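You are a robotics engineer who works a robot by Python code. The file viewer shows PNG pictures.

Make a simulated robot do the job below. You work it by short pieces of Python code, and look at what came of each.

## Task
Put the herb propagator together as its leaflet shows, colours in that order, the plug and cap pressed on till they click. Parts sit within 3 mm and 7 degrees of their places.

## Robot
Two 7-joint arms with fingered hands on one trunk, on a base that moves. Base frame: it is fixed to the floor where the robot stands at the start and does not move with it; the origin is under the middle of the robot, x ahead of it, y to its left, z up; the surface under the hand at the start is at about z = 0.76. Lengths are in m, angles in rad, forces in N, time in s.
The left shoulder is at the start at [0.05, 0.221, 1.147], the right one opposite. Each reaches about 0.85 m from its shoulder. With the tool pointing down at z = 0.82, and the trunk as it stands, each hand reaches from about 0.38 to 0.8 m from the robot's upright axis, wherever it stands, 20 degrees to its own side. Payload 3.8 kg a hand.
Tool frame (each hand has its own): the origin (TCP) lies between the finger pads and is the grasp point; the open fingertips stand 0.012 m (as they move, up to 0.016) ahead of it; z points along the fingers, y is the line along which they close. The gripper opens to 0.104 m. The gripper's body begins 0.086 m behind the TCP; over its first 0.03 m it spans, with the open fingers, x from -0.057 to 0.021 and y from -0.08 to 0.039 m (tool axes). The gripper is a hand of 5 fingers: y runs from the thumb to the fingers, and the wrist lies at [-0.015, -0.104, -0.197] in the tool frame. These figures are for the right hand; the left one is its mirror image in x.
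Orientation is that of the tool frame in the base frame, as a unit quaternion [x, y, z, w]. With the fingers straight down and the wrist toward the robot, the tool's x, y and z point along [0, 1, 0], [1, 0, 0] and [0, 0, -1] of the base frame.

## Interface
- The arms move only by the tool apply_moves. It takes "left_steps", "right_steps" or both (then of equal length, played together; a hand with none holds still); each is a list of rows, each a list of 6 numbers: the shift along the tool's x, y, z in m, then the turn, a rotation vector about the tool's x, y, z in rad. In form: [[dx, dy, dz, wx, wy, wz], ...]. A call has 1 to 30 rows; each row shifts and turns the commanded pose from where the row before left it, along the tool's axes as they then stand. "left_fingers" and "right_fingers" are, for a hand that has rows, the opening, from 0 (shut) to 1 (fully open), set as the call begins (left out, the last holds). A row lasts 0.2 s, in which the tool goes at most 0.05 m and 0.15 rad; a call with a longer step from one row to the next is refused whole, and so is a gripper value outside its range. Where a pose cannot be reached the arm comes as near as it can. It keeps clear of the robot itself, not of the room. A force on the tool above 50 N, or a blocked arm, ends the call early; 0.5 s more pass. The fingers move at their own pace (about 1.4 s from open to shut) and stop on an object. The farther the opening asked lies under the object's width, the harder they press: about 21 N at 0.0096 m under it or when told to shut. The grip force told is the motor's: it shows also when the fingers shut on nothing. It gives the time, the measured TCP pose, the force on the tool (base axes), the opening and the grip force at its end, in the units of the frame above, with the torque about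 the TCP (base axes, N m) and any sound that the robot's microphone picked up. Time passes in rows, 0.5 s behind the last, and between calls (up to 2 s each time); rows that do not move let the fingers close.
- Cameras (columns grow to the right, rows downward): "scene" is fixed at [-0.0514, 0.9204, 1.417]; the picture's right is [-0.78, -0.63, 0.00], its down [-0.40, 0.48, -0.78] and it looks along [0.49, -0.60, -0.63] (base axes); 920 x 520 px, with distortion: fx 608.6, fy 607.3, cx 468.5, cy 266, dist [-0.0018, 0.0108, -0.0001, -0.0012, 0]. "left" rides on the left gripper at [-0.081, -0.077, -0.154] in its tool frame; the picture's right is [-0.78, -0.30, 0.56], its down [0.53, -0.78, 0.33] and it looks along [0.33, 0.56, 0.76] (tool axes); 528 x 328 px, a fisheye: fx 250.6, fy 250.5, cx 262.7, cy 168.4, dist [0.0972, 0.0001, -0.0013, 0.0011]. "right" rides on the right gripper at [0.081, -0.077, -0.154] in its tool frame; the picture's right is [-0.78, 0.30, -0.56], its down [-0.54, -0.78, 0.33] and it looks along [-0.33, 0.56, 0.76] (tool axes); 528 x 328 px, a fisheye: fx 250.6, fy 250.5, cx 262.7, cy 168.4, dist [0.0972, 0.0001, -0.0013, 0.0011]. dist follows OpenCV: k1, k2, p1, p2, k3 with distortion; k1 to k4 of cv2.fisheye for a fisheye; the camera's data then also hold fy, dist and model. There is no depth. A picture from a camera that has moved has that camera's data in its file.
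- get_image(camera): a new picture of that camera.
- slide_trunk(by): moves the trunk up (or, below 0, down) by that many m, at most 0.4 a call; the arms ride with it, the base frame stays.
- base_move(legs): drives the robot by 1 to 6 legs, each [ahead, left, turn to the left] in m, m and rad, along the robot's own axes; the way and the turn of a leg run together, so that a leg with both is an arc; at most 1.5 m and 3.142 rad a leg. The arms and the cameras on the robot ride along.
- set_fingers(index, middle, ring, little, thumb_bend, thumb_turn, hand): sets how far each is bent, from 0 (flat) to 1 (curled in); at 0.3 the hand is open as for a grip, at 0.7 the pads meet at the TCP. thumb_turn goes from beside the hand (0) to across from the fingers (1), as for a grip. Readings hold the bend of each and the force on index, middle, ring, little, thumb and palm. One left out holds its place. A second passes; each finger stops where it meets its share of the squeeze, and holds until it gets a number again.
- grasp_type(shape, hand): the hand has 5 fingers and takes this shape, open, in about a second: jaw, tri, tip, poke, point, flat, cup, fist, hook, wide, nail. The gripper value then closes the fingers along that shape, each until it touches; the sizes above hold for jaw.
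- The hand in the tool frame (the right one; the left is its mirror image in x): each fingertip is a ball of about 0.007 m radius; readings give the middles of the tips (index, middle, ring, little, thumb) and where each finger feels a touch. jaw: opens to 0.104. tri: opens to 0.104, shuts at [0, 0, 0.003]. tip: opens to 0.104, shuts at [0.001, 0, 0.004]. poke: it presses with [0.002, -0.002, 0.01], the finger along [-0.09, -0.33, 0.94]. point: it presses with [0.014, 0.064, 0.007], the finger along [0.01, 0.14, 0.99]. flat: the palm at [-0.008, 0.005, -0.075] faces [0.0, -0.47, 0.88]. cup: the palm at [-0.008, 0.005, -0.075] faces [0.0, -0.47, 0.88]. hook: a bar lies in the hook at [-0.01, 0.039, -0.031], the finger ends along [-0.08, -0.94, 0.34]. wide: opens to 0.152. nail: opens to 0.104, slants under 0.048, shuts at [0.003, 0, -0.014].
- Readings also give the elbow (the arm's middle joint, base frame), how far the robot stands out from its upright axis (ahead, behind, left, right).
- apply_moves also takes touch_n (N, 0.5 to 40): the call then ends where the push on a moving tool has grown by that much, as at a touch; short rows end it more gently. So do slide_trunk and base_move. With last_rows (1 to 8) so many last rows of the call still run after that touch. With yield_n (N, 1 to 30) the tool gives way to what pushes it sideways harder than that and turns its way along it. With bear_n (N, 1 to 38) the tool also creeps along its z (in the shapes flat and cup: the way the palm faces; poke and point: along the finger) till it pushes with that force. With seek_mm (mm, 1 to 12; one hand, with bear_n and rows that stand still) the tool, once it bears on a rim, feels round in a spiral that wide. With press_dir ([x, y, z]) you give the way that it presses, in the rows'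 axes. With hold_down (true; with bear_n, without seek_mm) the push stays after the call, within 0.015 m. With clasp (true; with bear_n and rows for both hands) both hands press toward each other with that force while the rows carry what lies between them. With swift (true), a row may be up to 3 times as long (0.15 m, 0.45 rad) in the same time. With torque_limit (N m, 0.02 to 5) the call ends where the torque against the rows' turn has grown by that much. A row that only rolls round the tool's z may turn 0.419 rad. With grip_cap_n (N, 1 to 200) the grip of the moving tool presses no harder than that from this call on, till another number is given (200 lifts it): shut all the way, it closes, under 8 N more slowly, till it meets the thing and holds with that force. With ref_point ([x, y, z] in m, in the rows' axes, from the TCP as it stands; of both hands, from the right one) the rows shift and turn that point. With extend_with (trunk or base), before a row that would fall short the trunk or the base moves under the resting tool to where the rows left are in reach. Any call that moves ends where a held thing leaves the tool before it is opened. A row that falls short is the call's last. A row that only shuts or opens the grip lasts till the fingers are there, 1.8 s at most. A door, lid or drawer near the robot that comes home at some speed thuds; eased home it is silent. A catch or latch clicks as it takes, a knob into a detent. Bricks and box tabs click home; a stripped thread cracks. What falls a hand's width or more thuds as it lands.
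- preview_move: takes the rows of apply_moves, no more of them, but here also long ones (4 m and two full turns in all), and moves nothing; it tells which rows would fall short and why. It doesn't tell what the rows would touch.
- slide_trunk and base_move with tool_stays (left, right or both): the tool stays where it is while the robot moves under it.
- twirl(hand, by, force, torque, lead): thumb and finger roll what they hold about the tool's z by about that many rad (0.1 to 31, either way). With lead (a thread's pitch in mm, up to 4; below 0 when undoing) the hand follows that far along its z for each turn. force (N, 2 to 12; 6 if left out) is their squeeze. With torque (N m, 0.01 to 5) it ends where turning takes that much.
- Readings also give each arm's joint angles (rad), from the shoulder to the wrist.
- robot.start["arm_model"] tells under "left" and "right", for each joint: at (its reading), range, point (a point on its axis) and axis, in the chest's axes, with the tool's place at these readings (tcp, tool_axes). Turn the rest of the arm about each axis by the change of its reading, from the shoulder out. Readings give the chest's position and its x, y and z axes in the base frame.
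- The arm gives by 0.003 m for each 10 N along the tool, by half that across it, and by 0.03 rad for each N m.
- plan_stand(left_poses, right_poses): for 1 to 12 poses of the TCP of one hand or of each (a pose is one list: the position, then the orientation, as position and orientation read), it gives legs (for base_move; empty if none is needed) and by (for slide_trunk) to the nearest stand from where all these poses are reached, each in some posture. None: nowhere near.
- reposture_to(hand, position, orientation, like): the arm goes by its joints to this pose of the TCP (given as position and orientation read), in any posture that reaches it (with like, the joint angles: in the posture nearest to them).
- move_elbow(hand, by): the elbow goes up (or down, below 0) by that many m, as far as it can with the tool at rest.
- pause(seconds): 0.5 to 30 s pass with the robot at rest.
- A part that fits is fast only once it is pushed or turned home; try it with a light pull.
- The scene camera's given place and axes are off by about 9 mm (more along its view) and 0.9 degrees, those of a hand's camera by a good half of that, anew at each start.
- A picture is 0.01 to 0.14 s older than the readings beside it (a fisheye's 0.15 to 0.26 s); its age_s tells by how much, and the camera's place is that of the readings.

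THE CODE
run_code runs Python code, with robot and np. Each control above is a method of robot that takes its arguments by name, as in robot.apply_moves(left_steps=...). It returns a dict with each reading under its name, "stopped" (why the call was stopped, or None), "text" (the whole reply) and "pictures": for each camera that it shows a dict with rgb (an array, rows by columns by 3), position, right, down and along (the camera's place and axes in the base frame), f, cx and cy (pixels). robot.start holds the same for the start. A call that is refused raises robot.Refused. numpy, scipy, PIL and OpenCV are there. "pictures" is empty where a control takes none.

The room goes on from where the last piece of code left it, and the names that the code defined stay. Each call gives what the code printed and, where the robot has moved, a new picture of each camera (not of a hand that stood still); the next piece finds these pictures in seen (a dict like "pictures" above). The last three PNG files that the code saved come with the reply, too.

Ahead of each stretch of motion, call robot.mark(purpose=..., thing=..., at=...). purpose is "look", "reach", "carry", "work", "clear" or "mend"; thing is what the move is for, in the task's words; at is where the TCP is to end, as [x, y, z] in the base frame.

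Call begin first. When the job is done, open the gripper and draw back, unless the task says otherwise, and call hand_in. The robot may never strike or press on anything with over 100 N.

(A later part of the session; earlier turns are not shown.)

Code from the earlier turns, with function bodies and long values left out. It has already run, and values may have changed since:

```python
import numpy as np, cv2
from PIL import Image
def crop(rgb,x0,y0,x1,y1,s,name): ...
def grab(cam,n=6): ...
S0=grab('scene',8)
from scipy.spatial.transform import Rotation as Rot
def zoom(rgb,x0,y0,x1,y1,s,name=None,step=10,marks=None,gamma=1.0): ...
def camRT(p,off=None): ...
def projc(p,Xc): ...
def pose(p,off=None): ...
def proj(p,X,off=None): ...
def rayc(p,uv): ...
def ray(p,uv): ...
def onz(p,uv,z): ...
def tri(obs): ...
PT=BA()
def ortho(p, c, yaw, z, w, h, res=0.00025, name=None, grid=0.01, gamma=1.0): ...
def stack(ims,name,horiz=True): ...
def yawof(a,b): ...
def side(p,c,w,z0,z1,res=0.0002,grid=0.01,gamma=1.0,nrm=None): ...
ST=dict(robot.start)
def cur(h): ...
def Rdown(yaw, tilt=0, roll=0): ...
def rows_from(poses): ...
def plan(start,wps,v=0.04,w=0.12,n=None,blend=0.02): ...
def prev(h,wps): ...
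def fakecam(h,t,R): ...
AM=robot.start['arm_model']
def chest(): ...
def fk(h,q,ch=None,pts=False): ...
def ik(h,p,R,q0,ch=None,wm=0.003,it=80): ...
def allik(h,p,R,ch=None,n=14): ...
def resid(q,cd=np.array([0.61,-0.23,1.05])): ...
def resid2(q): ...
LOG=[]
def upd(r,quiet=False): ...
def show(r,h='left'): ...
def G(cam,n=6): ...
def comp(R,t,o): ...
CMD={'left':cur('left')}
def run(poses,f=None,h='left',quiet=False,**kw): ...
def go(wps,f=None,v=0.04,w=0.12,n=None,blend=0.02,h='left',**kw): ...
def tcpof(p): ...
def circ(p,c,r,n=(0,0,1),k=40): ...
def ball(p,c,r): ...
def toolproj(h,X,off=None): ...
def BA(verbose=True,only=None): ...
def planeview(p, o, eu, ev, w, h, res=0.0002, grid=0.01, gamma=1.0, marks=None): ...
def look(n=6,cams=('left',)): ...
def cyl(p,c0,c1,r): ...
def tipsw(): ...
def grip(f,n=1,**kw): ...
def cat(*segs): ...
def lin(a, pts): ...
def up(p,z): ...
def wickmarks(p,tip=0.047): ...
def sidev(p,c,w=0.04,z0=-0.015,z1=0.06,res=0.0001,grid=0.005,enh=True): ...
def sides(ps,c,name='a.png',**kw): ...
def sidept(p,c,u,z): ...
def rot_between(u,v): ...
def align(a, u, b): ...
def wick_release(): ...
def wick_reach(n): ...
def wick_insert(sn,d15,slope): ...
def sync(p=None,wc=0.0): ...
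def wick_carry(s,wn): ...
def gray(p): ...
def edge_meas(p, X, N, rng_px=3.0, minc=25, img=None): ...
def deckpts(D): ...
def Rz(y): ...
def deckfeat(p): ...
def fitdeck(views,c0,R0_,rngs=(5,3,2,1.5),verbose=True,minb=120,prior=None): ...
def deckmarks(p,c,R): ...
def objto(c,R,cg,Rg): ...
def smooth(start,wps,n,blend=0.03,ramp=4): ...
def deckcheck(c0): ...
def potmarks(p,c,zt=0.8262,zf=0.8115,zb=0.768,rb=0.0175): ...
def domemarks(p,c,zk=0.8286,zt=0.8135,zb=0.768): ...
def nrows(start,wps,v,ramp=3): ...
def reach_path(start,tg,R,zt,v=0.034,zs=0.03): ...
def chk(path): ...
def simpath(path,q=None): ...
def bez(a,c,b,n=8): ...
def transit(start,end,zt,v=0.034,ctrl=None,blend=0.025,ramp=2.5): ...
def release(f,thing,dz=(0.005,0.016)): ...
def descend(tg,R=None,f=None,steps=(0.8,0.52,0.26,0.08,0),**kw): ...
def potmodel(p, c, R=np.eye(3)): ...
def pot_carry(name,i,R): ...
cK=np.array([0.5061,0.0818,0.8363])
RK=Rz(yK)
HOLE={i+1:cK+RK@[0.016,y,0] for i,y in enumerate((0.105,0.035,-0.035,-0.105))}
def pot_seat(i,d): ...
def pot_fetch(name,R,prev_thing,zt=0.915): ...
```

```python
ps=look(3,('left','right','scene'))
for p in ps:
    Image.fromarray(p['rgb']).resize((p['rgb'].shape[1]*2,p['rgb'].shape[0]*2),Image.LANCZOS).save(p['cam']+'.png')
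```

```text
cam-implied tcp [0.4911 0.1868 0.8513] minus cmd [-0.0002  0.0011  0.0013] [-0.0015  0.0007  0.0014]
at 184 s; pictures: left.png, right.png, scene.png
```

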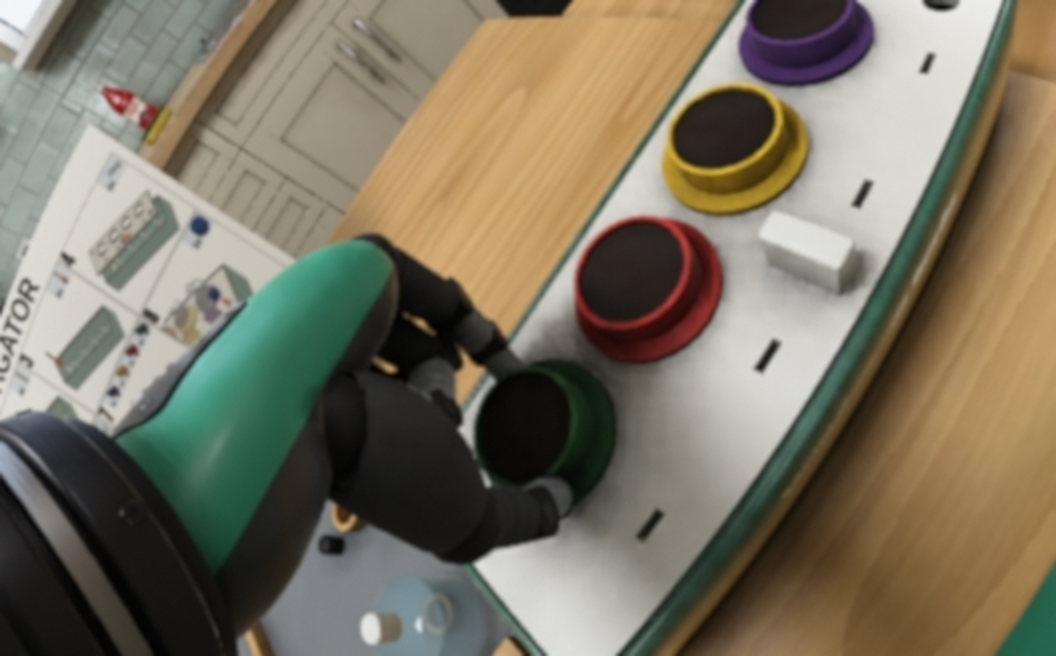

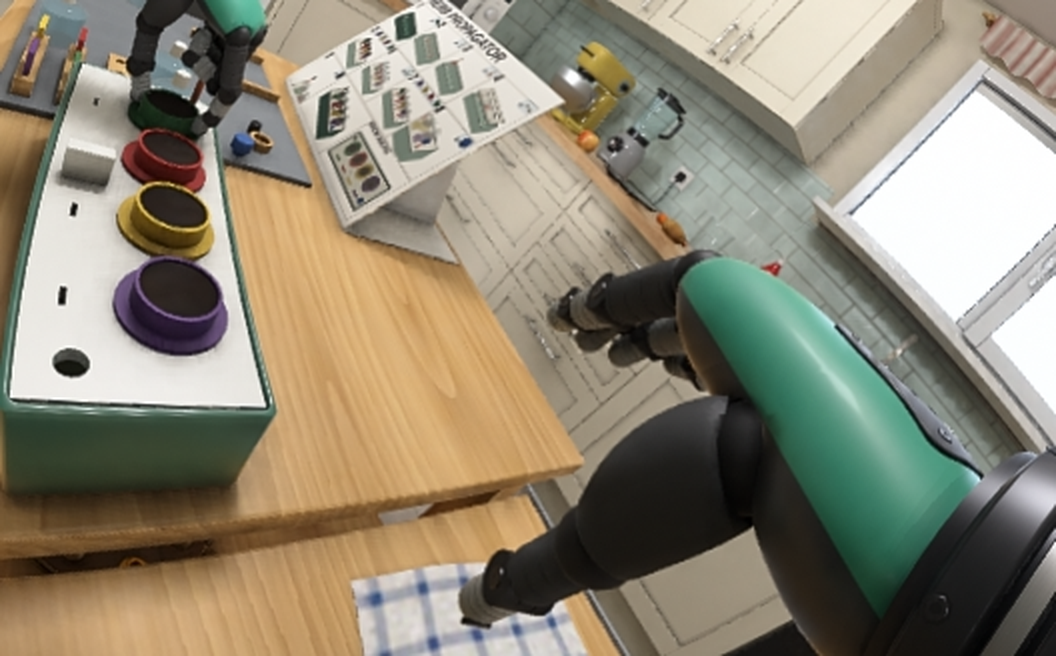

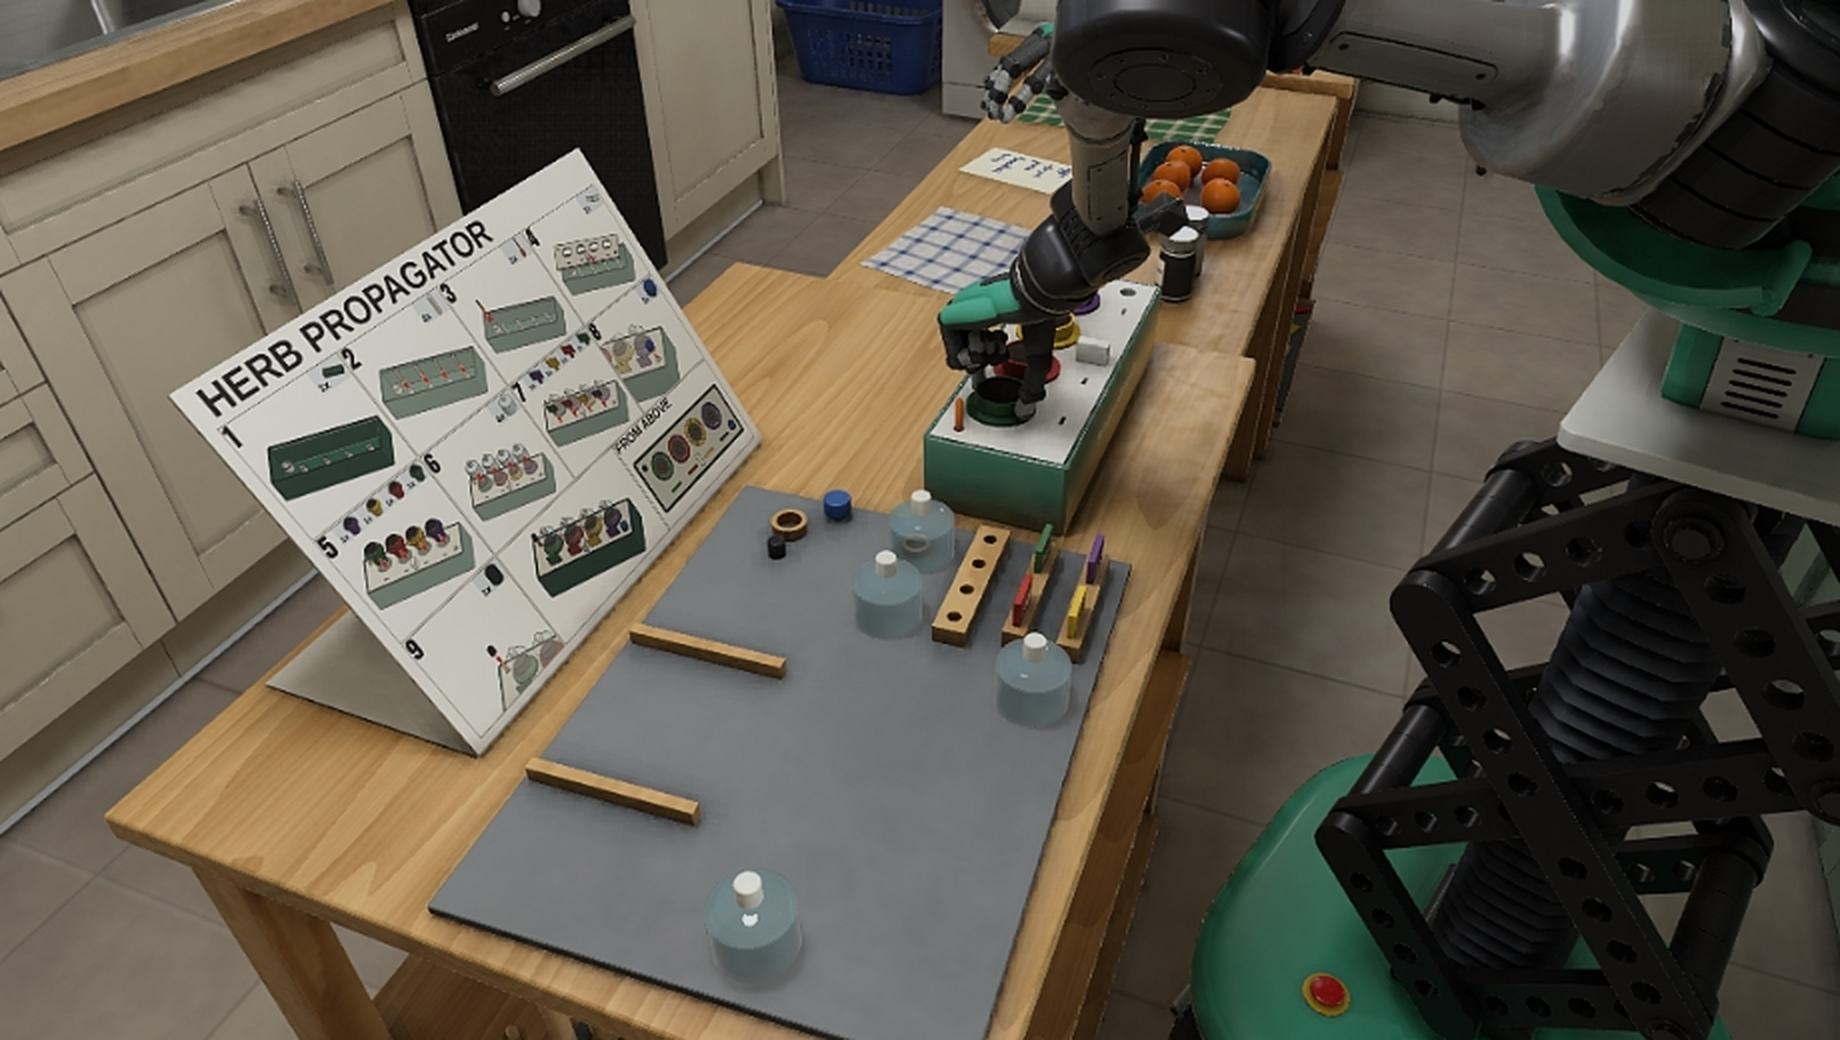

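```python
ims=[]
for p,s in ((ps[0],7),(ps[2],10)):
    u=proj(p,up(PT['d1'],0.795)); hw=400/s
    ims.append(zoom(p['rgb'],u[0]-hw,u[1]-hw,u[0]+hw,u[1]+hw,s,marks=domemarks(p,PT['d1'],zt=0.804),gamma=0.8))
stack(ims,'a.png')
am=robot.start['arm_model']['left']
print(am)
print(ST['left_joint angles'],ST['left_elbow'],ST['chest position'],ST['chest axes'])
```

```text
{'at': [0.09948, 1.0266, 1.00095, 2.29301, 1.39522, -2.0101, 0.26669], 'range': [[-1.15192, 2.96706], [-0.40143, 2.56563], [-2.56563, 2.56563], [0.03491, 2.51327], [-2.86234, 2.86234], [-2.00713, 2.00713], [-3.00197, 3.00197]], 'point': [[0.0397, 0.1519, 0.0002], [0.0397, 0.221, 0.0003], [0.0442, 0.2959, -0.0449], [0.0685, 0.4837, -0.1273], [0.1118, 0.4862, -0.0273], [0.1821, 0.433, 0.1776], [0.221, 0.433, 0.1388]], 'axis': [[0.0, -1.0, -0.0001], [0.995, 0.0, 0.0996], [-0.0515, -0.8556, 0.515], [0.8838, -0.2792, -0.3755], [-0.3149, 0.2385, -0.9187], [-0.1863, -0.9646, -0.1866], [-0.7084, 0.0003, 0.7058]], 'slides': [False, False, False, False, False, False, False], 'tcp': [0.3133, 0.4179, -0.003], 'tool_axes': [[0.0003, 1.0, -0.0001], [0.99, -0.0003, 0.141], [0.141, -0.0002, -0.99]]}
[-1.079, 2.37, 0.564, 1.995, 0.569, -0.611, 1.693] [0.2445, 0.4153, 1.271] [-0.007, -0.0011, 1.2104] [[0.9966, 0.0, -0.0818], [0.0, 1.0, -0.0001], [0.0818, 0.0001, 0.9966]]
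at 184 s; pictures: a.png
```

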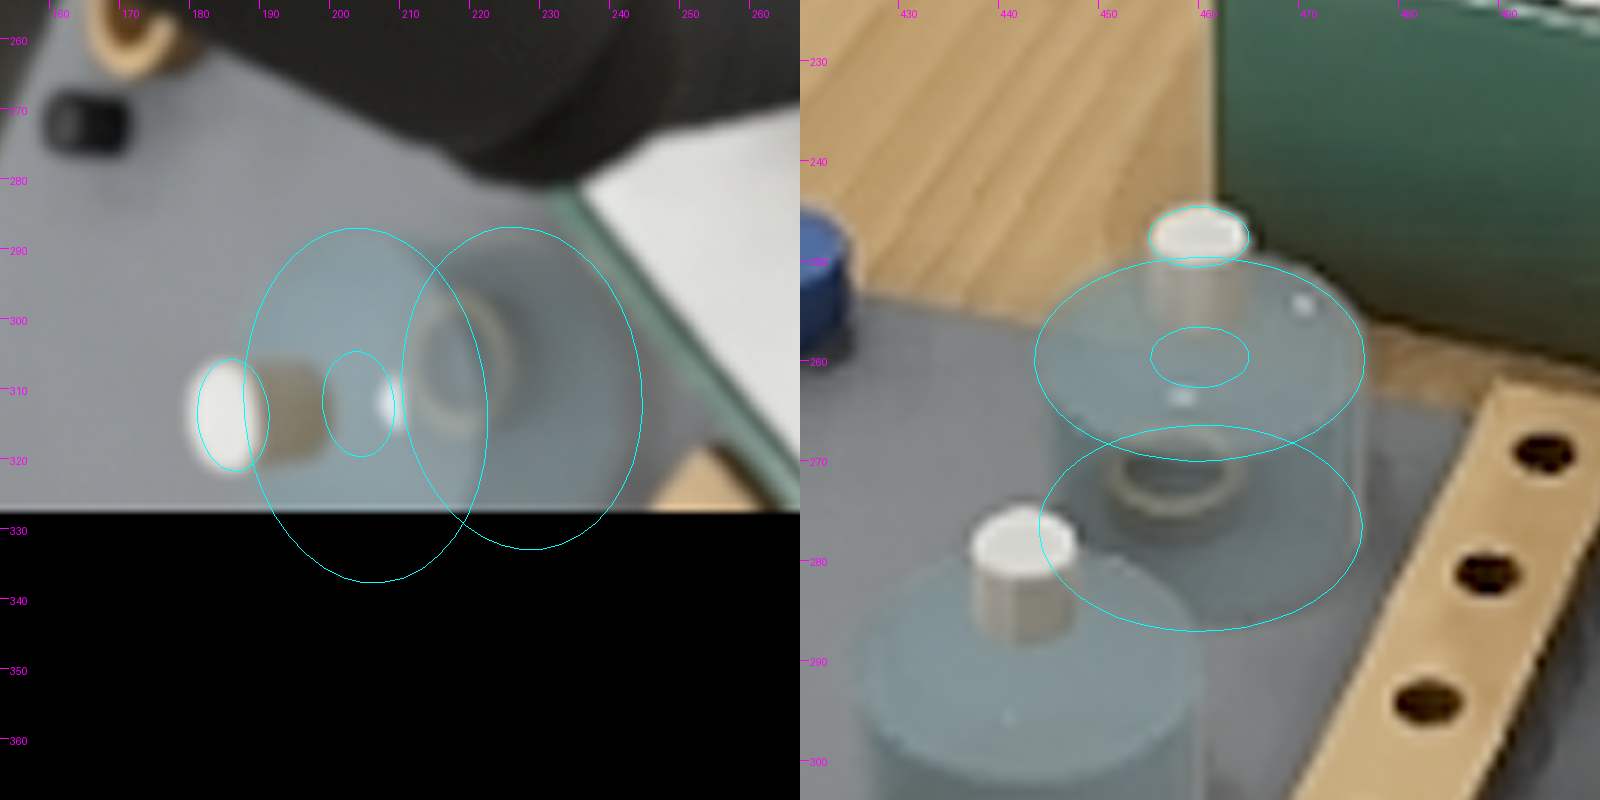

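```python
ims=[]
for p in (S0,ps[2]):
    ims.append(zoom(p['rgb'],370,230,500,330,6.5,gamma=0.8))
stack(ims,'a.png')
for yaw in (-10,0,10,18,30):
    R=Rdown(yaw,1.5)
    a=(CMD['left'][0]+[0,0,0.02],CMD['left'][1])
    p1=transit(a,(up(PT['d1'],0.865),R),0.90)
    Q=simpath(p1)
    p2=transit((up(PT['d1'],0.822),R),(up(HOLE[4],0.92),R),0.95)
    Q2=simpath(p2,Q[-1])
    print(yaw)
    print(robot.preview_move(left_steps=rows_from([CMD['left'],a,p1[-1],(up(PT['d1'],0.822),R),(up(PT['d1'],0.95),R),(up(HOLE[4],0.95),R),(up(HOLE[4],0.893),R)]))['text'][:400])
```

```text
max joint step [0.09 0.07 0.12 0.03 0.09 0.07 0.08] j4 max 2.08 end [-0.72  2.04  0.17  2.    0.66 -0.35  1.31]
max joint step [0.25 0.1  0.18 0.07 0.14 0.11 0.08] j4 max 2.11 end [-1.15  2.57  1.04  1.7   0.98 -0.9   1.5 ]
-10
left hand would fall short: row 5, 6 (row 5: joint 1, 2 at its end (1 is at the shoulder); short by 0.074 m and 0.0 rad; another posture of the arm reaches the last pose; with extend_with the robot looks for a place from which the rows are in reach)
left fingertips at the last pose, as now bent (base frame): [[0.578, -0.016, 0.891], [0.55, -0.003, 0.952], [0.551, 0.013, 0.96], [0.552, 0.025, 0.965
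max joint step [0.09 0.08 0.09 0.03 0.09 0.02 0.05] j4 max 2.1 end [-0.77  2.01  0.25  2.05  0.6  -0.53  1.49]
max joint step [0.22 0.1  0.15 0.07 0.15 0.1  0.11] j4 max 2.15 end [-1.15  2.57  1.06  1.7   0.98 -1.04  1.67]
0
left hand would fall short: row 5, 6 (row 5: joint 1, 2 at its end (1 is at the shoulder); short by 0.09 m and 0.0 rad; another posture of the arm reaches the last pose; with extend_with the robot looks for a place from which the rows are in reach)
left fingertips at the last pose, as now bent (base frame): [[0.578, -0.011, 0.89], [0.548, -0.003, 0.952], [0.546, 0.013, 0.96], [0.545, 0.025, 0.965]
max joint step [0.09 0.08 0.06 0.03 0.09 0.03 0.05] j4 max 2.12 end [-0.82  2.03  0.31  2.07  0.58 -0.69  1.67]
max joint step [0.19 0.1  0.16 0.07 0.13 0.1  0.12] j4 max 2.17 end [-1.15  2.57  1.08  1.69  1.   -1.17  1.81]
10
left hand would fall short: row 5, 6 (row 5: joint 1, 2 at its end (1 is at the shoulder); short by 0.107 m and 0.0 rad; another posture of the arm reaches the last pose; with extend_with the robot looks for a place from which the rows are in reach)
left fingertips at the last pose, as now bent (base frame): [[0.578, -0.007, 0.891], [0.547, -0.004, 0.952], [0.542, 0.012, 0.96], [0.539, 0.023, 0.96
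max joint step [0.09 0.07 0.04 0.03 0.09 0.06 0.05] j4 max 2.13 end [-0.87  2.07  0.36  2.08  0.61 -0.81  1.8 ]
max joint step [0.17 0.11 0.15 0.07 0.12 0.1  0.12] j4 max 2.17 end [-1.15  2.57  1.1   1.67  1.03 -1.27  1.93]
18
left hand would fall short: row 5, 6 (row 5: joint 1, 2 at its end (1 is at the shoulder); short by 0.121 m and 0.0 rad; another posture of the arm reaches the last pose; with extend_with the robot looks for a place from which the rows are in reach)
left fingertips at the last pose, as now bent (base frame): [[0.577, -0.003, 0.89], [0.546, -0.005, 0.952], [0.539, 0.01, 0.96], [0.534, 0.021, 0.965]
max joint step [0.09 0.05 0.03 0.03 0.09 0.07 0.06] j4 max 2.13 end [-0.93  2.14  0.42  2.07  0.68 -0.96  1.98]
max joint step [0.14 0.11 0.15 0.07 0.09 0.1  0.1 ] j4 max 2.17 end [-1.15  2.57  1.12  1.64  1.1  -1.4   2.09]
30
left hand would fall short: row 5, 6 (row 5: joint 1, 2 at its end (1 is at the shoulder); short by 0.144 m and 0.0 rad; another posture of the arm reaches the last pose; with extend_with the robot looks for a place from which the rows are in reach)
left fingertips at the last pose, as now bent (base frame): [[0.574, 0.002, 0.89], [0.545, -0.006, 0.952], [0.535, 0.007, 0.96], [0.528, 0.017, 0.965]
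at 184 s; pictures: scene, a.png
```

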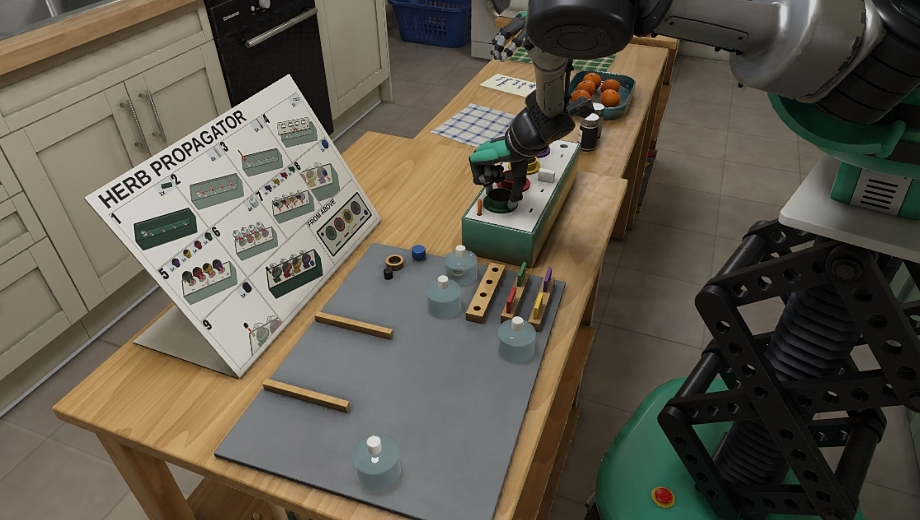

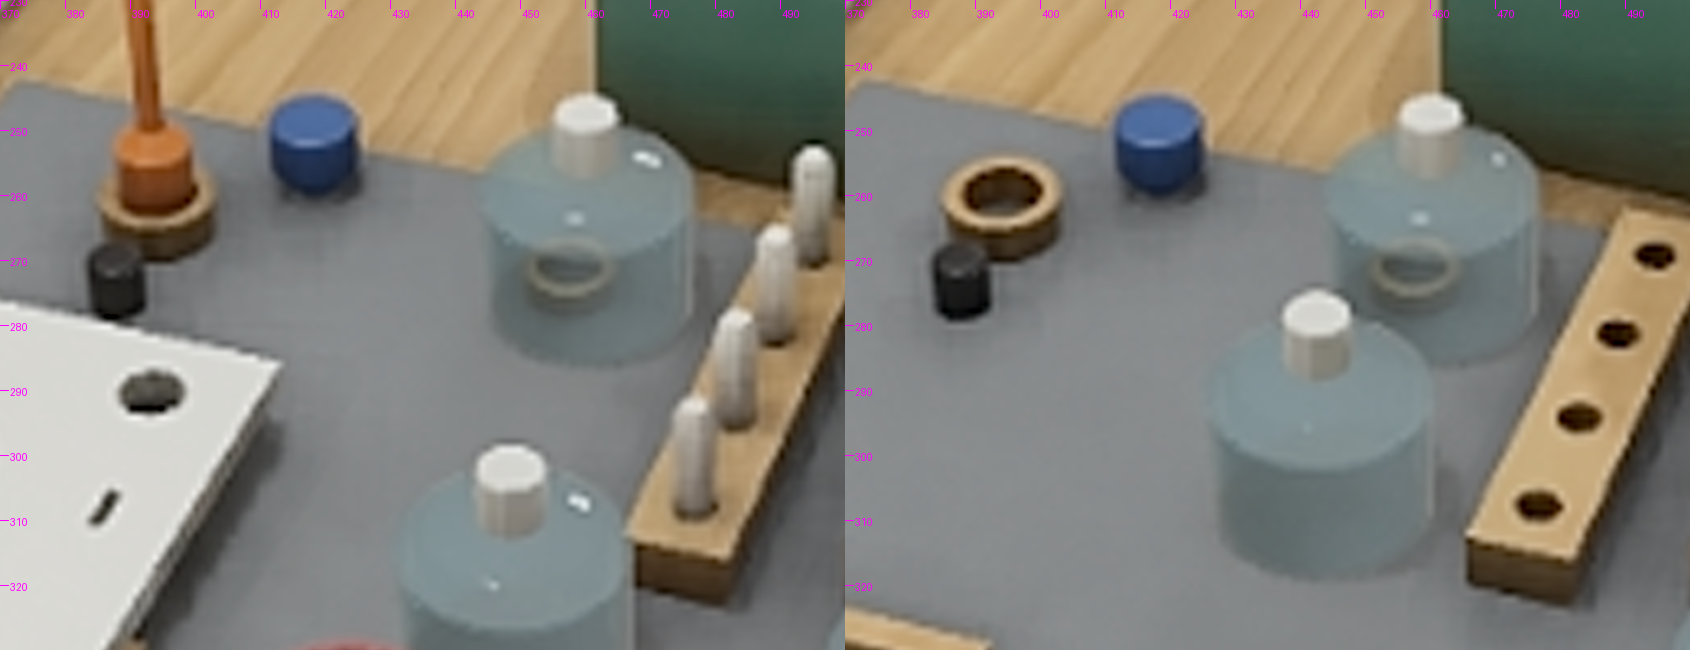

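```python
def selfmotion(p,R,q0,sgn,n=60,step=0.06):
    q,e,m,el=ik('left',p,R,q0,it=9); rg=np.array(AM['left']['range']); out=[(q.copy(),el)]; prev=None
    for k in range(n):
        P,RR,J=fk('left',q,None,True)
        Jm=np.array([np.r_[np.cross(a,P-o),0.3*a] for o,a in J]).T
        nv=np.linalg.svd(Jm)[2][-1]
        if prev is None:
            dq=nv*1e-3; el2=fk('left',q+dq,None,True)[2][3][0]
            if np.sign(el2[2]-J[3][0][2])!=sgn: nv=-nv
        elif nv@prev<0: nv=-nv
        prev=nv; q=q+step*nv
        for _ in range(3):
            P,RR,J=fk('left',q,None,True)
            e=np.r_[p-P,0.3*Rot.from_matrix(R@RR.T).as_rotvec()]
            Jm=np.array([np.r_[np.cross(a,P-o),0.3*a] for o,a in J]).T
            q=q+np.linalg.pinv(Jm)@e
        out.append((q.copy(),J[3][0]))
        if np.any(q<rg[:,0]) or np.any(q>rg[:,1]): break
    return out
R=Rdown(10,1.5)
a=(CMD['left'][0]+[0,0,0.02],CMD['left'][1])
Q=simpath(transit(a,(up(PT['d1'],0.865),R),0.90))
for q,el in selfmotion(up(PT['d1'],0.865),R,Q[-1],-1,n=110)[::5]: print(q.round(2),el.round(3))
print('history')
for l in LOG[-30:]:
    if 'left_joint angles' in l: print(l['t'],np.round(l['left_position'],3),np.round(l['left_joint angles'],2),np.round(l['left_elbow'],2))
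```

```text
max joint step [0.09 0.08 0.06 0.03 0.09 0.03 0.05] j4 max 2.12 end [-0.82  2.03  0.31  2.07  0.58 -0.69  1.67]
[-0.82  2.03  0.31  2.07  0.58 -0.69  1.67] [0.159 0.477 1.271]
[-0.95  1.92  0.49  2.07  0.61 -0.76  1.52] [0.142 0.49  1.242]
[-1.12  1.84  0.7   2.07  0.62 -0.8   1.42] [0.13  0.496 1.221]
history
99.6 [0.451 0.576 0.834] [ 0.39  1.59 -0.88  1.62  0.71 -0.48  1.2 ] [0.06 0.52 1.2 ]
105.9 [0.474 0.071 0.9  ] [ 0.83  0.52 -1.11  2.02  0.16 -1.75  1.4 ] [0.22 0.34 1.02]
108.4 [0.472 0.072 0.863] [ 0.77  0.52 -1.16  1.97  0.08 -1.67  1.43] [0.21 0.34 1.01]
109.2 [0.47  0.072 0.862] [ 0.77  0.54 -1.16  1.98  0.07 -1.65  1.42] [0.21 0.34 1.01]
110.9 [0.472 0.071 0.856] [ 0.76  0.53 -1.17  1.97  0.06 -1.64  1.42] [0.21 0.35 1.01]
113.3 [0.471 0.071 0.853] [ 0.75  0.53 -1.17  1.96  0.06 -1.64  1.43] [0.21 0.34 1.01]
115.2 [0.47  0.072 0.872] [ 0.77  0.53 -1.14  2.    0.08 -1.69  1.4 ] [0.21 0.34 1.01]
119.6 [0.286 0.486 0.868] [ 0.69  2.12 -1.46  2.16  0.67 -0.07  0.96] [-0.04  0.49  1.32]
121.0 [0.287 0.486 0.823] [ 0.93  2.   -1.71  2.08  0.55 -0.12  0.97] [-0.04  0.5   1.27]
122.7 [0.288 0.486 0.824] [ 0.93  2.   -1.71  2.08  0.55 -0.12  0.97] [-0.04  0.5   1.27]
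128.7 [ 0.553 -0.014  0.879] [ 0.86  0.22 -0.97  1.55  0.22 -1.43  0.94] [0.25 0.26 1.01]
131.3 [ 0.554 -0.012  0.853] [ 0.84  0.22 -1.01  1.5   0.2  -1.36  0.97] [0.24 0.26 1.01]
133.1 [ 0.555 -0.014  0.872] [ 0.86  0.22 -0.99  1.54  0.22 -1.41  0.96] [0.25 0.26 1.01]
138.4 [0.344 0.587 0.867] [ 0.85  1.9  -1.44  1.7   2.28 -0.31 -0.69] [-0.01  0.51  1.26]
139.9 [0.346 0.588 0.826] [ 0.91  1.81 -1.56  1.62  2.36 -0.26 -0.8 ] [0.01 0.51 1.23]
141.6 [0.346 0.588 0.826] [ 0.91  1.81 -1.56  1.62  2.35 -0.26 -0.8 ] [0.01 0.51 1.23]
147.5 [0.534 0.054 0.878] [ 0.86  0.48 -1.03  1.76  0.34 -1.42  1.01] [0.23 0.33 1.03]
150.1 [0.531 0.054 0.854] [ 0.84  0.48 -1.07  1.72  0.32 -1.36  1.03] [0.23 0.33 1.02]
152.1 [0.534 0.054 0.873] [ 0.86  0.48 -1.05  1.75  0.34 -1.4   1.02] [0.24 0.34 1.02]
156.5 [0.374 0.513 0.864] [ 0.44  1.9  -1.08  1.89  1.61 -0.17  0.12] [0.02 0.51 1.28]
157.9 [0.373 0.512 0.823] [ 0.42  1.8  -1.12  1.82  1.35 -0.13  0.33] [0.03 0.51 1.25]
159.6 [0.373 0.512 0.823] [ 0.42  1.8  -1.12  1.82  1.34 -0.12  0.33] [0.03 0.51 1.25]
164.5 [0.511 0.121 0.876] [ 0.67  0.64 -0.84  1.93  0.35 -1.39  0.89] [0.19 0.38 1.01]
166.9 [0.512 0.119 0.851] [ 0.64  0.62 -0.86  1.88  0.31 -1.33  0.9 ] [0.18 0.37 1.  ]
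168.8 [0.511 0.12  0.871] [ 0.66  0.63 -0.84  1.92  0.34 -1.38  0.89] [0.18 0.38 1.01]
173.6 [0.235 0.604 0.864] [ 0.71  2.16 -1.56  2.05  0.32 -0.33  1.85] [-0.05  0.48  1.32]
175.0 [0.234 0.607 0.824] [ 0.81  2.05 -1.7   1.97  0.16 -0.36  1.94] [-0.04  0.49  1.29]
176.7 [0.234 0.607 0.823] [ 0.81  2.05 -1.7   1.97  0.17 -0.36  1.94] [-0.04  0.49  1.29]
181.9 [0.489 0.188 0.876] [-0.98  2.36  0.53  2.04  0.65 -0.6   1.64] [0.24 0.42 1.29]
184.4 [0.491 0.186 0.85 ] [-1.08  2.37  0.56  2.    0.57 -0.61  1.69] [0.24 0.42 1.27]
at 184 s; pictures: none, as the robot has not moved
```

```python
a=(CMD['left'][0]+[0,0,0.02],CMD['left'][1])
def pv(poses):
    t=robot.preview_move(left_steps=rows_from(poses)); return t['text'].split('\n')[0][:150]
for d in ('d4','d3'):
  for yaw in (0,18,30,42):
    R=Rdown(yaw,1.5); R2=Rdown(10,1.5)
    p1=transit(a,(up(PT[d],0.865),R),0.915)
    p2=transit((up(PT[d],0.822),R),(up(HOLE[4],0.92),R2),0.95,v=0.04)
    ii=np.linspace(0,len(p1)-1,10).round().astype(int); jj=np.linspace(0,len(p2)-1,16).round().astype(int)
    poses=[CMD['left']]+[p1[i] for i in ii]+[p2[j] for j in jj]+[(up(HOLE[4],0.893),R2)]
    print(d,yaw,pv(poses))
    Q=simpath(p1); Q2=simpath(p2,Q[-1])
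print(robot.preview_move(left_steps=rows_from(poses)))
```

```text
d4 0 left hand would fall short: row 24, 25, 26, 27 (row 24: joint 1, 2 at its end (1 is at the shoulder); short by 0.066 m and 0.017 rad; another posture 
max joint step [0.11 0.07 0.15 0.09 0.09 0.11 0.08] j4 max 2.07 end [-0.29  2.05 -0.93  1.41  0.87  0.6   1.11]
max joint step [0.18 0.12 0.23 0.11 0.05 0.2  0.13] j4 max 2.13 end [-1.15  2.57  1.08  1.69  1.   -1.17  1.81]
d4 18 left hand would fall short: row 24, 25, 26, 27 (row 24: joint 1, 2 at its end (1 is at the shoulder); short by 0.072 m and 0.0 rad; another posture of
max joint step [0.13 0.07 0.16 0.07 0.09 0.08 0.07] j4 max 2.08 end [-0.03  2.04 -1.04  1.57  0.97  0.27  1.16]
max joint step [0.22 0.12 0.25 0.09 0.04 0.15 0.12] j4 max 2.14 end [-1.15  2.57  1.08  1.69  1.   -1.17  1.81]
d4 30 left hand would fall short: row 24, 25, 26, 27 (row 24: joint 1, 2 at its end (1 is at the shoulder); short by 0.075 m and 0.035 rad; another posture 
max joint step [0.15 0.08 0.17 0.06 0.09 0.07 0.06] j4 max 2.08 end [ 0.27  2.   -1.17  1.66  0.87 -0.01  1.3 ]
max joint step [0.22 0.15 0.27 0.08 0.08 0.13 0.1 ] j4 max 2.15 end [-1.15  2.57  1.08  1.69  1.   -1.17  1.81]
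d4 42 left hand would fall short: row 24, 25, 26, 27 (row 24: joint 1, 2 at its end (1 is at the shoulder); short by 0.079 m and 0.07 rad; another posture o
max joint step [0.17 0.08 0.18 0.05 0.09 0.06 0.05] j4 max 2.09 end [ 0.34  1.99 -1.17  1.72  0.71 -0.23  1.59]
max joint step [0.22 0.15 0.26 0.07 0.14 0.11 0.08] j4 max 2.16 end [-1.15  2.57  1.08  1.69  1.   -1.17  1.81]
d3 0 left hand would fall short: row 23, 24, 25, 26, 27 (row 23: joint 1, 2 at its end (1 is at the shoulder); short by 0.026 m and 0.017 rad; another post
max joint step [0.22 0.08 0.24 0.07 0.12 0.04 0.07] j4 max 2.42 end [ 0.67  2.05 -1.4   2.37  0.2  -0.33  1.46]
max joint step [0.24 0.14 0.3  0.08 0.16 0.13 0.11] j4 max 2.47 end [-1.15  2.57  1.08  1.69  1.   -1.17  1.81]
d3 18 left hand would fall short: row 14, 15 (row 14: joint 4 at its end (1 is at the shoulder); short by 0.033 m and 0.0 rad; another posture of the arm re
max joint step [0.26 0.1  0.28 0.08 0.12 0.04 0.14] j4 max 2.5 end [ 0.44  2.03 -1.2   2.45  0.12 -0.64  1.87]
max joint step [0.3  0.15 0.35 0.08 0.15 0.12 0.08] j4 max 2.51 end [-1.15  2.57  1.08  1.69  1.   -1.17  1.81]
d3 30 left hand would fall short: row 8, 9, 13, 14, 15, 23, 24, 25, 26, 27 (row 8: joint 4 at its end (1 is at the shoulder); short by 0.01 m and 0.017 rad;
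max joint step [0.27 0.11 0.31 0.08 0.11 0.06 0.17] j4 max 2.51 end [ 0.28  2.   -1.03  2.48  0.2  -0.84  2.04]
max joint step [0.34 0.16 0.38 0.08 0.15 0.12 0.09] j4 max 2.51 end [-1.15  2.57  1.08  1.69  1.   -1.17  1.81]
d3 42 left hand would fall short: row 8, 9, 13, 14, 15, 22, 23, 24, 25, 26, 27 (row 8: joint 4 at its end (1 is at the shoulder); short by 0.016 m and 0.035
max joint step [0.33 0.14 0.35 0.08 0.1  0.09 0.19] j4 max 2.51 end [ 0.14  1.96 -0.86  2.49  0.33 -1.03  2.16]
max joint step [0.31 0.16 0.37 0.08 0.15 0.1  0.11] j4 max 2.51 end [-1.15  2.57  1.08  1.69  1.   -1.17  1.81]
{'stopped': None, 'text': 'left hand would fall short: row 8, 9, 13, 14, 15, 22, 23, 24, 25, 26, 27 (row 8: joint 4 at its end (1 is at the shoulder); short by 0.016 m and 0.035 rad; another posture of the arm reaches the last pose; with extend_with the robot looks for a place from which the rows are in reach)\nleft fingertips at the last pose, as now bent (base frame): [[0.578, -0.007, 0.89], [0.547, -0.004, 0.952], [0.542, 0.012, 0.96], [0.539, 0.023, 0.964], [0.523, -0.016, 0.89]]', 'left hand would fall short': 'row 8, 9, 13, 14, 15, 22, 23, 24, 25, 26, 27 (row 8: joint 4 at its end (1 is at the shoulder); short by 0.016 m and 0.035 rad; another posture of the arm reaches the last pose; with extend_with the robot looks for a place from which the rows are in reach)', 'left fingertips at the last pose, as now bent (base frame)': [[0.578, -0.007, 0.89], [0.547, -0.004, 0.952], [0.542, 0.012, 0.96], [0.539, 0.023, 0.964], [0.523, -0.016, 0.89]], 'pictures': {}}
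at 184 s; pictures: scene
```

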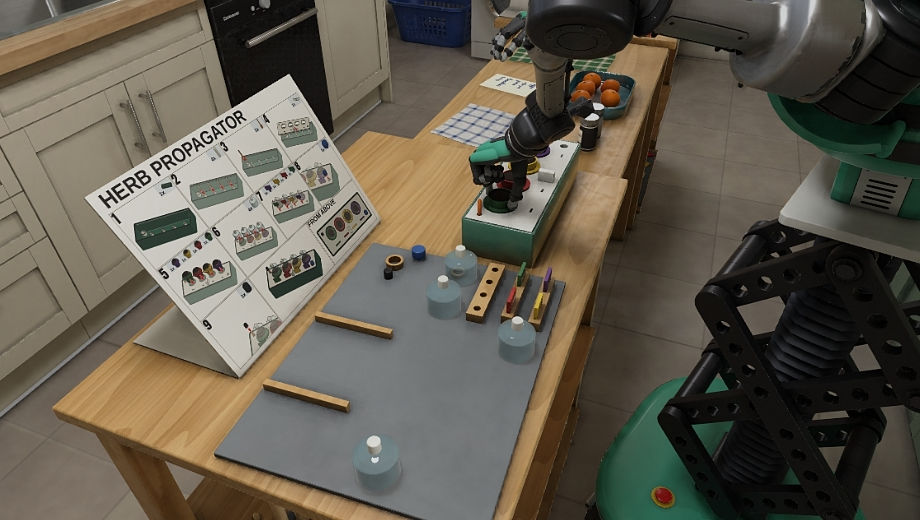

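```python
q0=ik('left',CMD['left'][0]+[0,0,0.05],CMD['left'][1],ST['left_joint angles'],it=9)[0]
for d in ('d1','d2','d4'):
    R=Rdown(10,1.5); tg=up(PT[d],0.90)
    q1,e,m,el=ik('left',tg,R,[0.6,1.0,-0.9,2.0,0.4,-1.2,1.2],it=9)
    print(d,'target',q1.round(2),round(e,4),el.round(2))
    for s in np.linspace(0,1,11):
        P,RR,J=fk('left',q0+(q1-q0)*s,None,True); print('   ',P.round(3),RR[:,2].round(2),J[3][0].round(2))
R=Rdown(18,1.5)
Q=simpath(transit(a,(up(PT['d4'],0.865),R),0.915))
for q,el in selfmotion(up(PT['d4'],0.865),R,Q[-1],-1,n=70)[::5]: print(q.round(2),el.round(3))
```

```text
d1 target [ 0.57  1.37 -0.77  2.12  0.69 -1.04  1.06] 0.0 [0.09 0.5  1.15]
    [0.491 0.186 0.9  ] [ 0.02 -0.   -1.  ] [0.23 0.41 1.31]
    [0.506 0.259 0.924] [ 0.07  0.08 -0.99] [0.2  0.44 1.32]
    [0.507 0.323 0.943] [ 0.1   0.14 -0.99] [0.16 0.46 1.32]
    [0.498 0.374 0.954] [ 0.11  0.17 -0.98] [0.13 0.47 1.32]
    [0.485 0.41  0.957] [ 0.1   0.19 -0.98] [0.1  0.49 1.3 ]
    [0.472 0.43  0.952] [ 0.09  0.17 -0.98] [0.08 0.5  1.28]
    [0.461 0.435 0.94 ] [ 0.08  0.15 -0.99] [0.07 0.51 1.26]
    [0.456 0.424 0.927] [ 0.06  0.11 -0.99] [0.06 0.51 1.23]
    [0.455 0.4   0.914] [ 0.05  0.07 -1.  ] [0.06 0.51 1.2 ]
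    [0.459 0.365 0.904] [ 0.03  0.03 -1.  ] [0.07 0.51 1.17]
    [0.466 0.322 0.9  ] [ 0.03  0.   -1.  ] [0.09 0.5  1.15]
d2 target [ 0.44  1.68 -0.76  2.1   0.82 -0.72  1.06] 0.0 [0.05 0.51 1.22]
    [0.491 0.186 0.9  ] [ 0.02 -0.   -1.  ] [0.23 0.41 1.31]
    [0.502 0.247 0.918] [ 0.05  0.07 -1.  ] [0.2  0.43 1.32]
    [0.503 0.303 0.934] [ 0.07  0.12 -0.99] [0.18 0.45 1.33]
    [0.497 0.35  0.945] [ 0.08  0.15 -0.98] [0.15 0.46 1.33]
    [0.487 0.388 0.952] [ 0.08  0.17 -0.98] [0.12 0.47 1.33]
    [0.474 0.415 0.952] [ 0.07  0.17 -0.98] [0.1  0.48 1.32]
    [0.461 0.432 0.947] [ 0.07  0.15 -0.99] [0.08 0.49 1.3 ]
    [0.451 0.438 0.937] [ 0.05  0.12 -0.99] [0.06 0.5  1.29]
    [0.443 0.433 0.925] [ 0.04  0.09 -1.  ] [0.05 0.51 1.27]
    [0.438 0.42  0.912] [ 0.04  0.04 -1.  ] [0.05 0.51 1.25]
    [0.438 0.398 0.9  ] [ 0.03  0.   -1.  ] [0.05 0.51 1.22]
d4 target [-0.02  2.12 -1.06  1.56  0.75  0.42  1.31] 0.0 [0.06 0.48 1.34]
    [0.491 0.186 0.9  ] [ 0.02 -0.   -1.  ] [0.23 0.41 1.31]
    [0.501 0.244 0.896] [ 0.02  0.03 -1.  ] [0.21 0.42 1.32]
    [0.504 0.303 0.895] [ 0.01  0.05 -1.  ] [0.2  0.43 1.33]
    [0.501 0.362 0.896] [ 0.01  0.06 -1.  ] [0.18 0.44 1.34]
    [0.491 0.419 0.899] [ 0.01  0.07 -1.  ] [0.16 0.45 1.34]
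    [0.473 0.473 0.902] [ 0.01  0.07 -1.  ] [0.15 0.45 1.34]
    [0.449 0.523 0.905] [ 0.02  0.07 -1.  ] [0.13 0.46 1.35]
    [0.42  0.568 0.906] [ 0.02  0.06 -1.  ] [0.11 0.47 1.35]
    [0.385 0.607 0.906] [ 0.02  0.04 -1.  ] [0.09 0.47 1.34]
    [0.347 0.64  0.904] [ 0.02  0.03 -1.  ] [0.08 0.48 1.34]
    [0.306 0.666 0.9  ] [ 0.03  0.   -1.  ] [0.06 0.48 1.34]
max joint step [0.13 0.07 0.16 0.07 0.09 0.08 0.07] j4 max 2.08 end [-0.03  2.04 -1.04  1.57  0.97  0.27  1.16]
[-0.03  2.04 -1.04  1.57  0.97  0.27  1.16] [0.06  0.491 1.315]
[ 0.1   2.01 -1.1   1.57  0.76  0.22  1.31] [0.044 0.495 1.309]
[ 0.2   1.99 -1.15  1.57  0.54  0.2   1.48] [0.033 0.497 1.303]
[ 0.3   1.98 -1.2   1.57  0.33  0.18  1.66] [0.024 0.499 1.297]
[ 0.39  1.96 -1.25  1.57  0.11  0.17  1.84] [0.016 0.5   1.292]
[ 0.48  1.95 -1.3   1.57 -0.1   0.17  2.02] [0.008 0.501 1.287]
[ 0.57  1.95 -1.36  1.57 -0.32  0.18  2.2 ] [0.001 0.502 1.281]
[ 0.68  1.94 -1.42  1.57 -0.53  0.2   2.37] [-0.007  0.503  1.274]
[ 0.81  1.93 -1.5   1.57 -0.73  0.22  2.53] [-0.016  0.503  1.265]
[ 0.96  1.93 -1.6   1.57 -0.92  0.26  2.67] [-0.026  0.504  1.255]
[ 1.14  1.94 -1.71  1.57 -1.09  0.31  2.79] [-0.037  0.503  1.241]
[ 1.35  1.95 -1.83  1.57 -1.24  0.37  2.87] [-0.048  0.502  1.225]
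[ 1.56  1.98 -1.95  1.57 -1.38  0.44  2.92] [-0.059  0.499  1.204]
[ 1.79  2.02 -2.06  1.57 -1.5   0.54  2.94] [-0.069  0.494  1.179]
[ 2.01  2.09 -2.15  1.57 -1.63  0.65  2.94] [-0.076  0.486  1.149]
at 184 s; pictures: none, as the robot has not moved
```

```python
print(robot.start['chest position'],robot.start['chest axes'],robot.start['trunk travel left (down, up)'],ST['trunk travel left (down, up)'])
seenz=set()
for l in LOG:
    if 'chest position' in l:
        k=round(l['chest position'][2],2)
        if k not in seenz: seenz.add(k); print(l['t'],l['chest position'],l['chest axes'][0])
cp,cR=chest()
SL={i:cK+RK@np.array([-0.040,y,0]) for i,y in zip((1,2,3,4),(0.105,0.035,-0.035,-0.105))}
PH=cK+RK@np.array([-0.0335,-0.1465,0])
LB={k:(PT[k[0]+'L']+PT[k[0]+'R'])/2 for k in ('green','red','yellow','purple')}
items=[(d,up(PT[d],0.822),Rdown(10,1.5)) for d in ('d1','d2','d3','d4')]+[('d3up',up(PT['d3'],0.92),Rdown(10,1.5))]+[('h%d'%i,up(HOLE[i],0.893),Rdown(10,1.5)) for i in (1,4)]+[(k,up(v,0.808),Rdown(21.5,10)) for k,v in LB.items()]+[(k+'up',up(v,0.88),Rdown(21.5,10)) for k,v in LB.items()]+[('s%d'%i,up(SL[i],0.858),Rdown(18,10)) for i in (1,4)]+[('plug',up(PT['plug'],0.787),Rdown(10,1)),('ph',up(PH,0.84),Rdown(10,1)),('cap',up(PT['cap'],0.78),Rdown(10,1))]
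for dz in (0,0.08,0.14):
    ch=(cp+[-0.25*dz,0,dz],cR); print('dz',dz)
    for n,p,R in items:
        q,e,m,el=ik('left',p,R,[0.6,1.0,-0.9,2.0,0.4,-1.2,1.2],ch,it=40); print('  ',n,q.round(2),'e %.3f m %.2f'%(e,m),el.round(2))
```

```text
[0.0113, 0.0003, 1.1527] [[0.99, 0.0, -0.141], [0.0, 1.0, -0.0001], [0.141, 0.0001, 0.99]] [-0.225, 0.231] [-0.282, 0.175]
4.1 [0.0114, 0.0003, 1.1524] [0.9899, 0.0, -0.1414]
50.6 [-0.0052, 0.0004, 1.2104] [0.9966, 0.0, -0.0826]
dz 0
   d1 [ 0.47  1.26 -0.85  1.99  0.5  -0.93  1.12] e 0.000 m 0.52 [0.09 0.49 1.11]
   d2 [ 0.36  1.51 -0.83  1.98  0.58 -0.67  1.15] e 0.000 m 0.54 [0.06 0.51 1.17]
   d3 [ 0.46  1.91 -1.32  2.33 -0.07 -0.54  1.86] e 0.000 m 0.18 [0.01 0.5  1.27]
   d4 [ 0.21  1.84 -1.17  1.43  0.46  0.3   1.39] e 0.000 m 0.72 [0.04 0.51 1.26]
   d3up [ 0.69  2.2  -1.27  2.51  0.48 -0.45  1.43] e 0.000 m 0.00 [-0.05  0.47  1.34]
   h1 [ 0.82  0.94 -1.01  2.07  0.48 -1.38  1.19] e 0.000 m 0.44 [0.17 0.44 1.08]
   h4 [ 1.08  0.26 -1.22  1.53  0.36 -1.51  1.28] e 0.000 m 0.49 [0.28 0.27 1.06]
   green [ 0.14  1.29 -0.85  2.32 -0.08 -1.22  1.69] e 0.000 m 0.20 [0.06 0.49 1.11]
   red [ 0.12  1.57 -0.93  2.33 -0.11 -1.04  1.92] e 0.000 m 0.18 [0.05 0.51 1.18]
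   yellow [ 0.09  1.61 -1.02  2.43 -0.23 -1.12  2.02] e 0.000 m 0.09 [0.05 0.51 1.19]
   purple [ 0.06  1.31 -0.89  2.41 -0.18 -1.3   1.76] e 0.000 m 0.10 [0.05 0.5  1.11]
   greenup [ 0.28  1.45 -0.83  2.49  0.14 -1.29  1.68] e 0.000 m 0.02 [0.06 0.51 1.16]
   redup [ 0.34  1.78 -0.98  2.51  0.09 -1.03  1.88] e 0.000 m 0.01 [0.04 0.51 1.25]
   yellowup [ 0.37  1.85 -1.13  2.51 -0.04 -1.09  1.98] e 0.069 m 0.00 [0.03 0.51 1.26]
   purpleup [ 0.22  1.5  -0.87  2.51  0.04 -1.37  1.77] e 0.052 m 0.00 [0.06 0.51 1.17]
   s1 [ 0.48  0.85 -0.95  2.23  0.   -1.53  1.38] e 0.000 m 0.29 [0.13 0.42 1.02]
   s4 [ 0.72  0.13 -1.09  1.64 -0.19 -1.66  1.32] e 0.000 m 0.35 [0.22 0.23 0.98]
   plug [ 0.66  0.97 -0.9   1.57  0.56 -0.87  0.87] e 0.000 m 0.94 [0.15 0.45 1.06]
   ph [ 0.95  0.1  -1.25  1.43  0.2  -1.5   1.34] e 0.000 m 0.50 [0.26 0.22 1.03]
   cap [ 0.66  1.03 -0.89  1.43  0.73 -0.73  0.7 ] e 0.000 m 1.08 [0.14 0.46 1.08]
dz 0.08
   d1 [ 0.45  1.06 -0.9   1.73  0.36 -0.81  1.1 ] e 0.000 m 0.78 [0.09 0.46 1.14]
   d2 [ 0.36  1.26 -0.88  1.72  0.45 -0.61  1.1 ] e 0.000 m 0.79 [0.06 0.49 1.18]
   d3 [ 0.15  1.63 -1.08  2.08 -0.2  -0.58  1.91] e 0.000 m 0.43 [0.03 0.51 1.28]
   d4 [ 0.24  1.55 -1.13  1.17  0.22  0.28  1.5 ] e 0.000 m 1.01 [0.03 0.51 1.26]
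   d3up [ 0.46  1.92 -1.23  2.33  0.1  -0.53  1.73] e 0.000 m 0.18 [-0.01  0.5   1.36]
   h1 [ 0.67  0.81 -0.98  1.86  0.31 -1.23  1.15] e 0.000 m 0.65 [0.15 0.41 1.11]
   h4 [ 0.94  0.17 -1.17  1.29  0.2  -1.32  1.23] e 0.000 m 0.57 [0.24 0.24 1.1 ]
   green [ 0.1   1.06 -0.86  2.03 -0.22 -1.09  1.65] e 0.000 m 0.48 [0.03 0.46 1.13]
   red [ 0.    1.27 -0.84  2.05 -0.24 -0.96  1.82] e 0.000 m 0.47 [0.02 0.49 1.18]
   yellow [-0.06  1.31 -0.89  2.14 -0.34 -1.03  1.92] e 0.000 m 0.37 [0.02 0.5  1.19]
   purple [ 0.01  1.08 -0.88  2.12 -0.31 -1.16  1.72] e 0.000 m 0.39 [0.02 0.47 1.13]
   greenup [ 0.18  1.23 -0.85  2.24 -0.06 -1.2   1.63] e 0.000 m 0.27 [0.04 0.49 1.17]
   redup [ 0.12  1.49 -0.88  2.26 -0.08 -1.02  1.84] e 0.000 m 0.25 [0.03 0.51 1.24]
   yellowup [ 0.07  1.54 -0.95  2.37 -0.19 -1.1   1.95] e 0.000 m 0.15 [0.03 0.51 1.25]
   purpleup [ 0.1   1.25 -0.87  2.34 -0.15 -1.27  1.71] e 0.000 m 0.17 [0.03 0.49 1.17]
   s1 [ 0.38  0.73 -0.94  1.98 -0.14 -1.33  1.39] e 0.000 m 0.54 [0.1  0.4  1.07]
   s4 [ 0.68  0.09 -1.13  1.38 -0.23 -1.43  1.42] e 0.000 m 0.49 [0.19 0.22 1.05]
   plug [ 0.66  0.78 -0.95  1.25  0.49 -0.69  0.83] e 0.000 m 1.18 [0.15 0.41 1.11]
   ph [ 0.87  0.01 -1.24  1.14  0.09 -1.27  1.33] e 0.000 m 0.41 [0.23 0.2  1.09]
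   cap [ 0.7   0.82 -0.97  1.07  0.71 -0.55  0.6 ] e 0.000 m 1.04 [0.15 0.42 1.12]
dz 0.14
   d1 [ 0.46  0.9  -0.94  1.49  0.29 -0.69  1.08] e 0.000 m 1.03 [0.09 0.43 1.17]
   d2 [ 0.39  1.07 -0.93  1.48  0.38 -0.52  1.05] e 0.000 m 1.03 [0.06 0.47 1.2 ]
   d3 [-0.02  1.39 -0.89  1.86 -0.21 -0.53  1.79] e 0.000 m 0.65 [0.01 0.5  1.27]
   d4 [ 0.31  1.3  -1.11  0.88  0.    0.34  1.59] e 0.000 m 0.85 [0.03 0.49 1.25]
   d3up [ 0.26  1.72 -1.1   2.15 -0.03 -0.57  1.8 ] e 0.000 m 0.36 [0.01 0.51 1.37]
   h1 [ 0.61  0.71 -0.98  1.66  0.22 -1.09  1.13] e 0.000 m 0.85 [0.13 0.39 1.15]
   h4 [ 0.9   0.08 -1.18  1.04  0.14 -1.13  1.23] e 0.000 m 0.48 [0.22 0.21 1.16]
   green [ 0.1   0.89 -0.85  1.78 -0.32 -0.97  1.64] e 0.000 m 0.73 [0.02 0.43 1.15]
   red [-0.01  1.05 -0.8   1.8  -0.33 -0.85  1.75] e 0.000 m 0.71 [0.   0.46 1.18]
   yellow [-0.09  1.09 -0.83  1.9  -0.43 -0.92  1.85] e 0.000 m 0.62 [-0.01  0.47  1.19]
   purple [ 0.01  0.91 -0.87  1.88 -0.41 -1.03  1.71] e 0.000 m 0.64 [0.   0.44 1.15]
   greenup [ 0.15  1.06 -0.85  2.03 -0.17 -1.1   1.61] e 0.000 m 0.48 [0.03 0.46 1.19]
   redup [ 0.05  1.27 -0.83  2.05 -0.18 -0.96  1.77] e 0.000 m 0.46 [0.01 0.49 1.24]
   yellowup [-0.02  1.32 -0.87  2.15 -0.28 -1.03  1.87] e 0.000 m 0.36 [0.01 0.5  1.25]
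   purpleup [ 0.06  1.08 -0.87  2.13 -0.26 -1.17  1.68] e 0.000 m 0.39 [0.01 0.47 1.19]
   s1 [ 0.35  0.64 -0.95  1.75 -0.23 -1.17  1.42] e 0.000 m 0.76 [0.08 0.37 1.11]
   s4 [ 0.69  0.02 -1.17  1.12 -0.26 -1.25  1.51] e 0.000 m 0.42 [0.18 0.2  1.11]
   plug [ 0.72  0.59 -1.    0.88  0.5  -0.51  0.75] e 0.000 m 0.85 [0.16 0.36 1.15]
   ph [ 0.86 -0.11 -1.26  0.8   0.06 -1.05  1.36] e 0.000 m 0.29 [0.21 0.16 1.15]
   cap [ 0.8   0.57 -1.05  0.6   0.94 -0.35  0.32] e 0.000 m 0.56 [0.18 0.36 1.16]
at 184 s; pictures: none, as the robot has not moved
```

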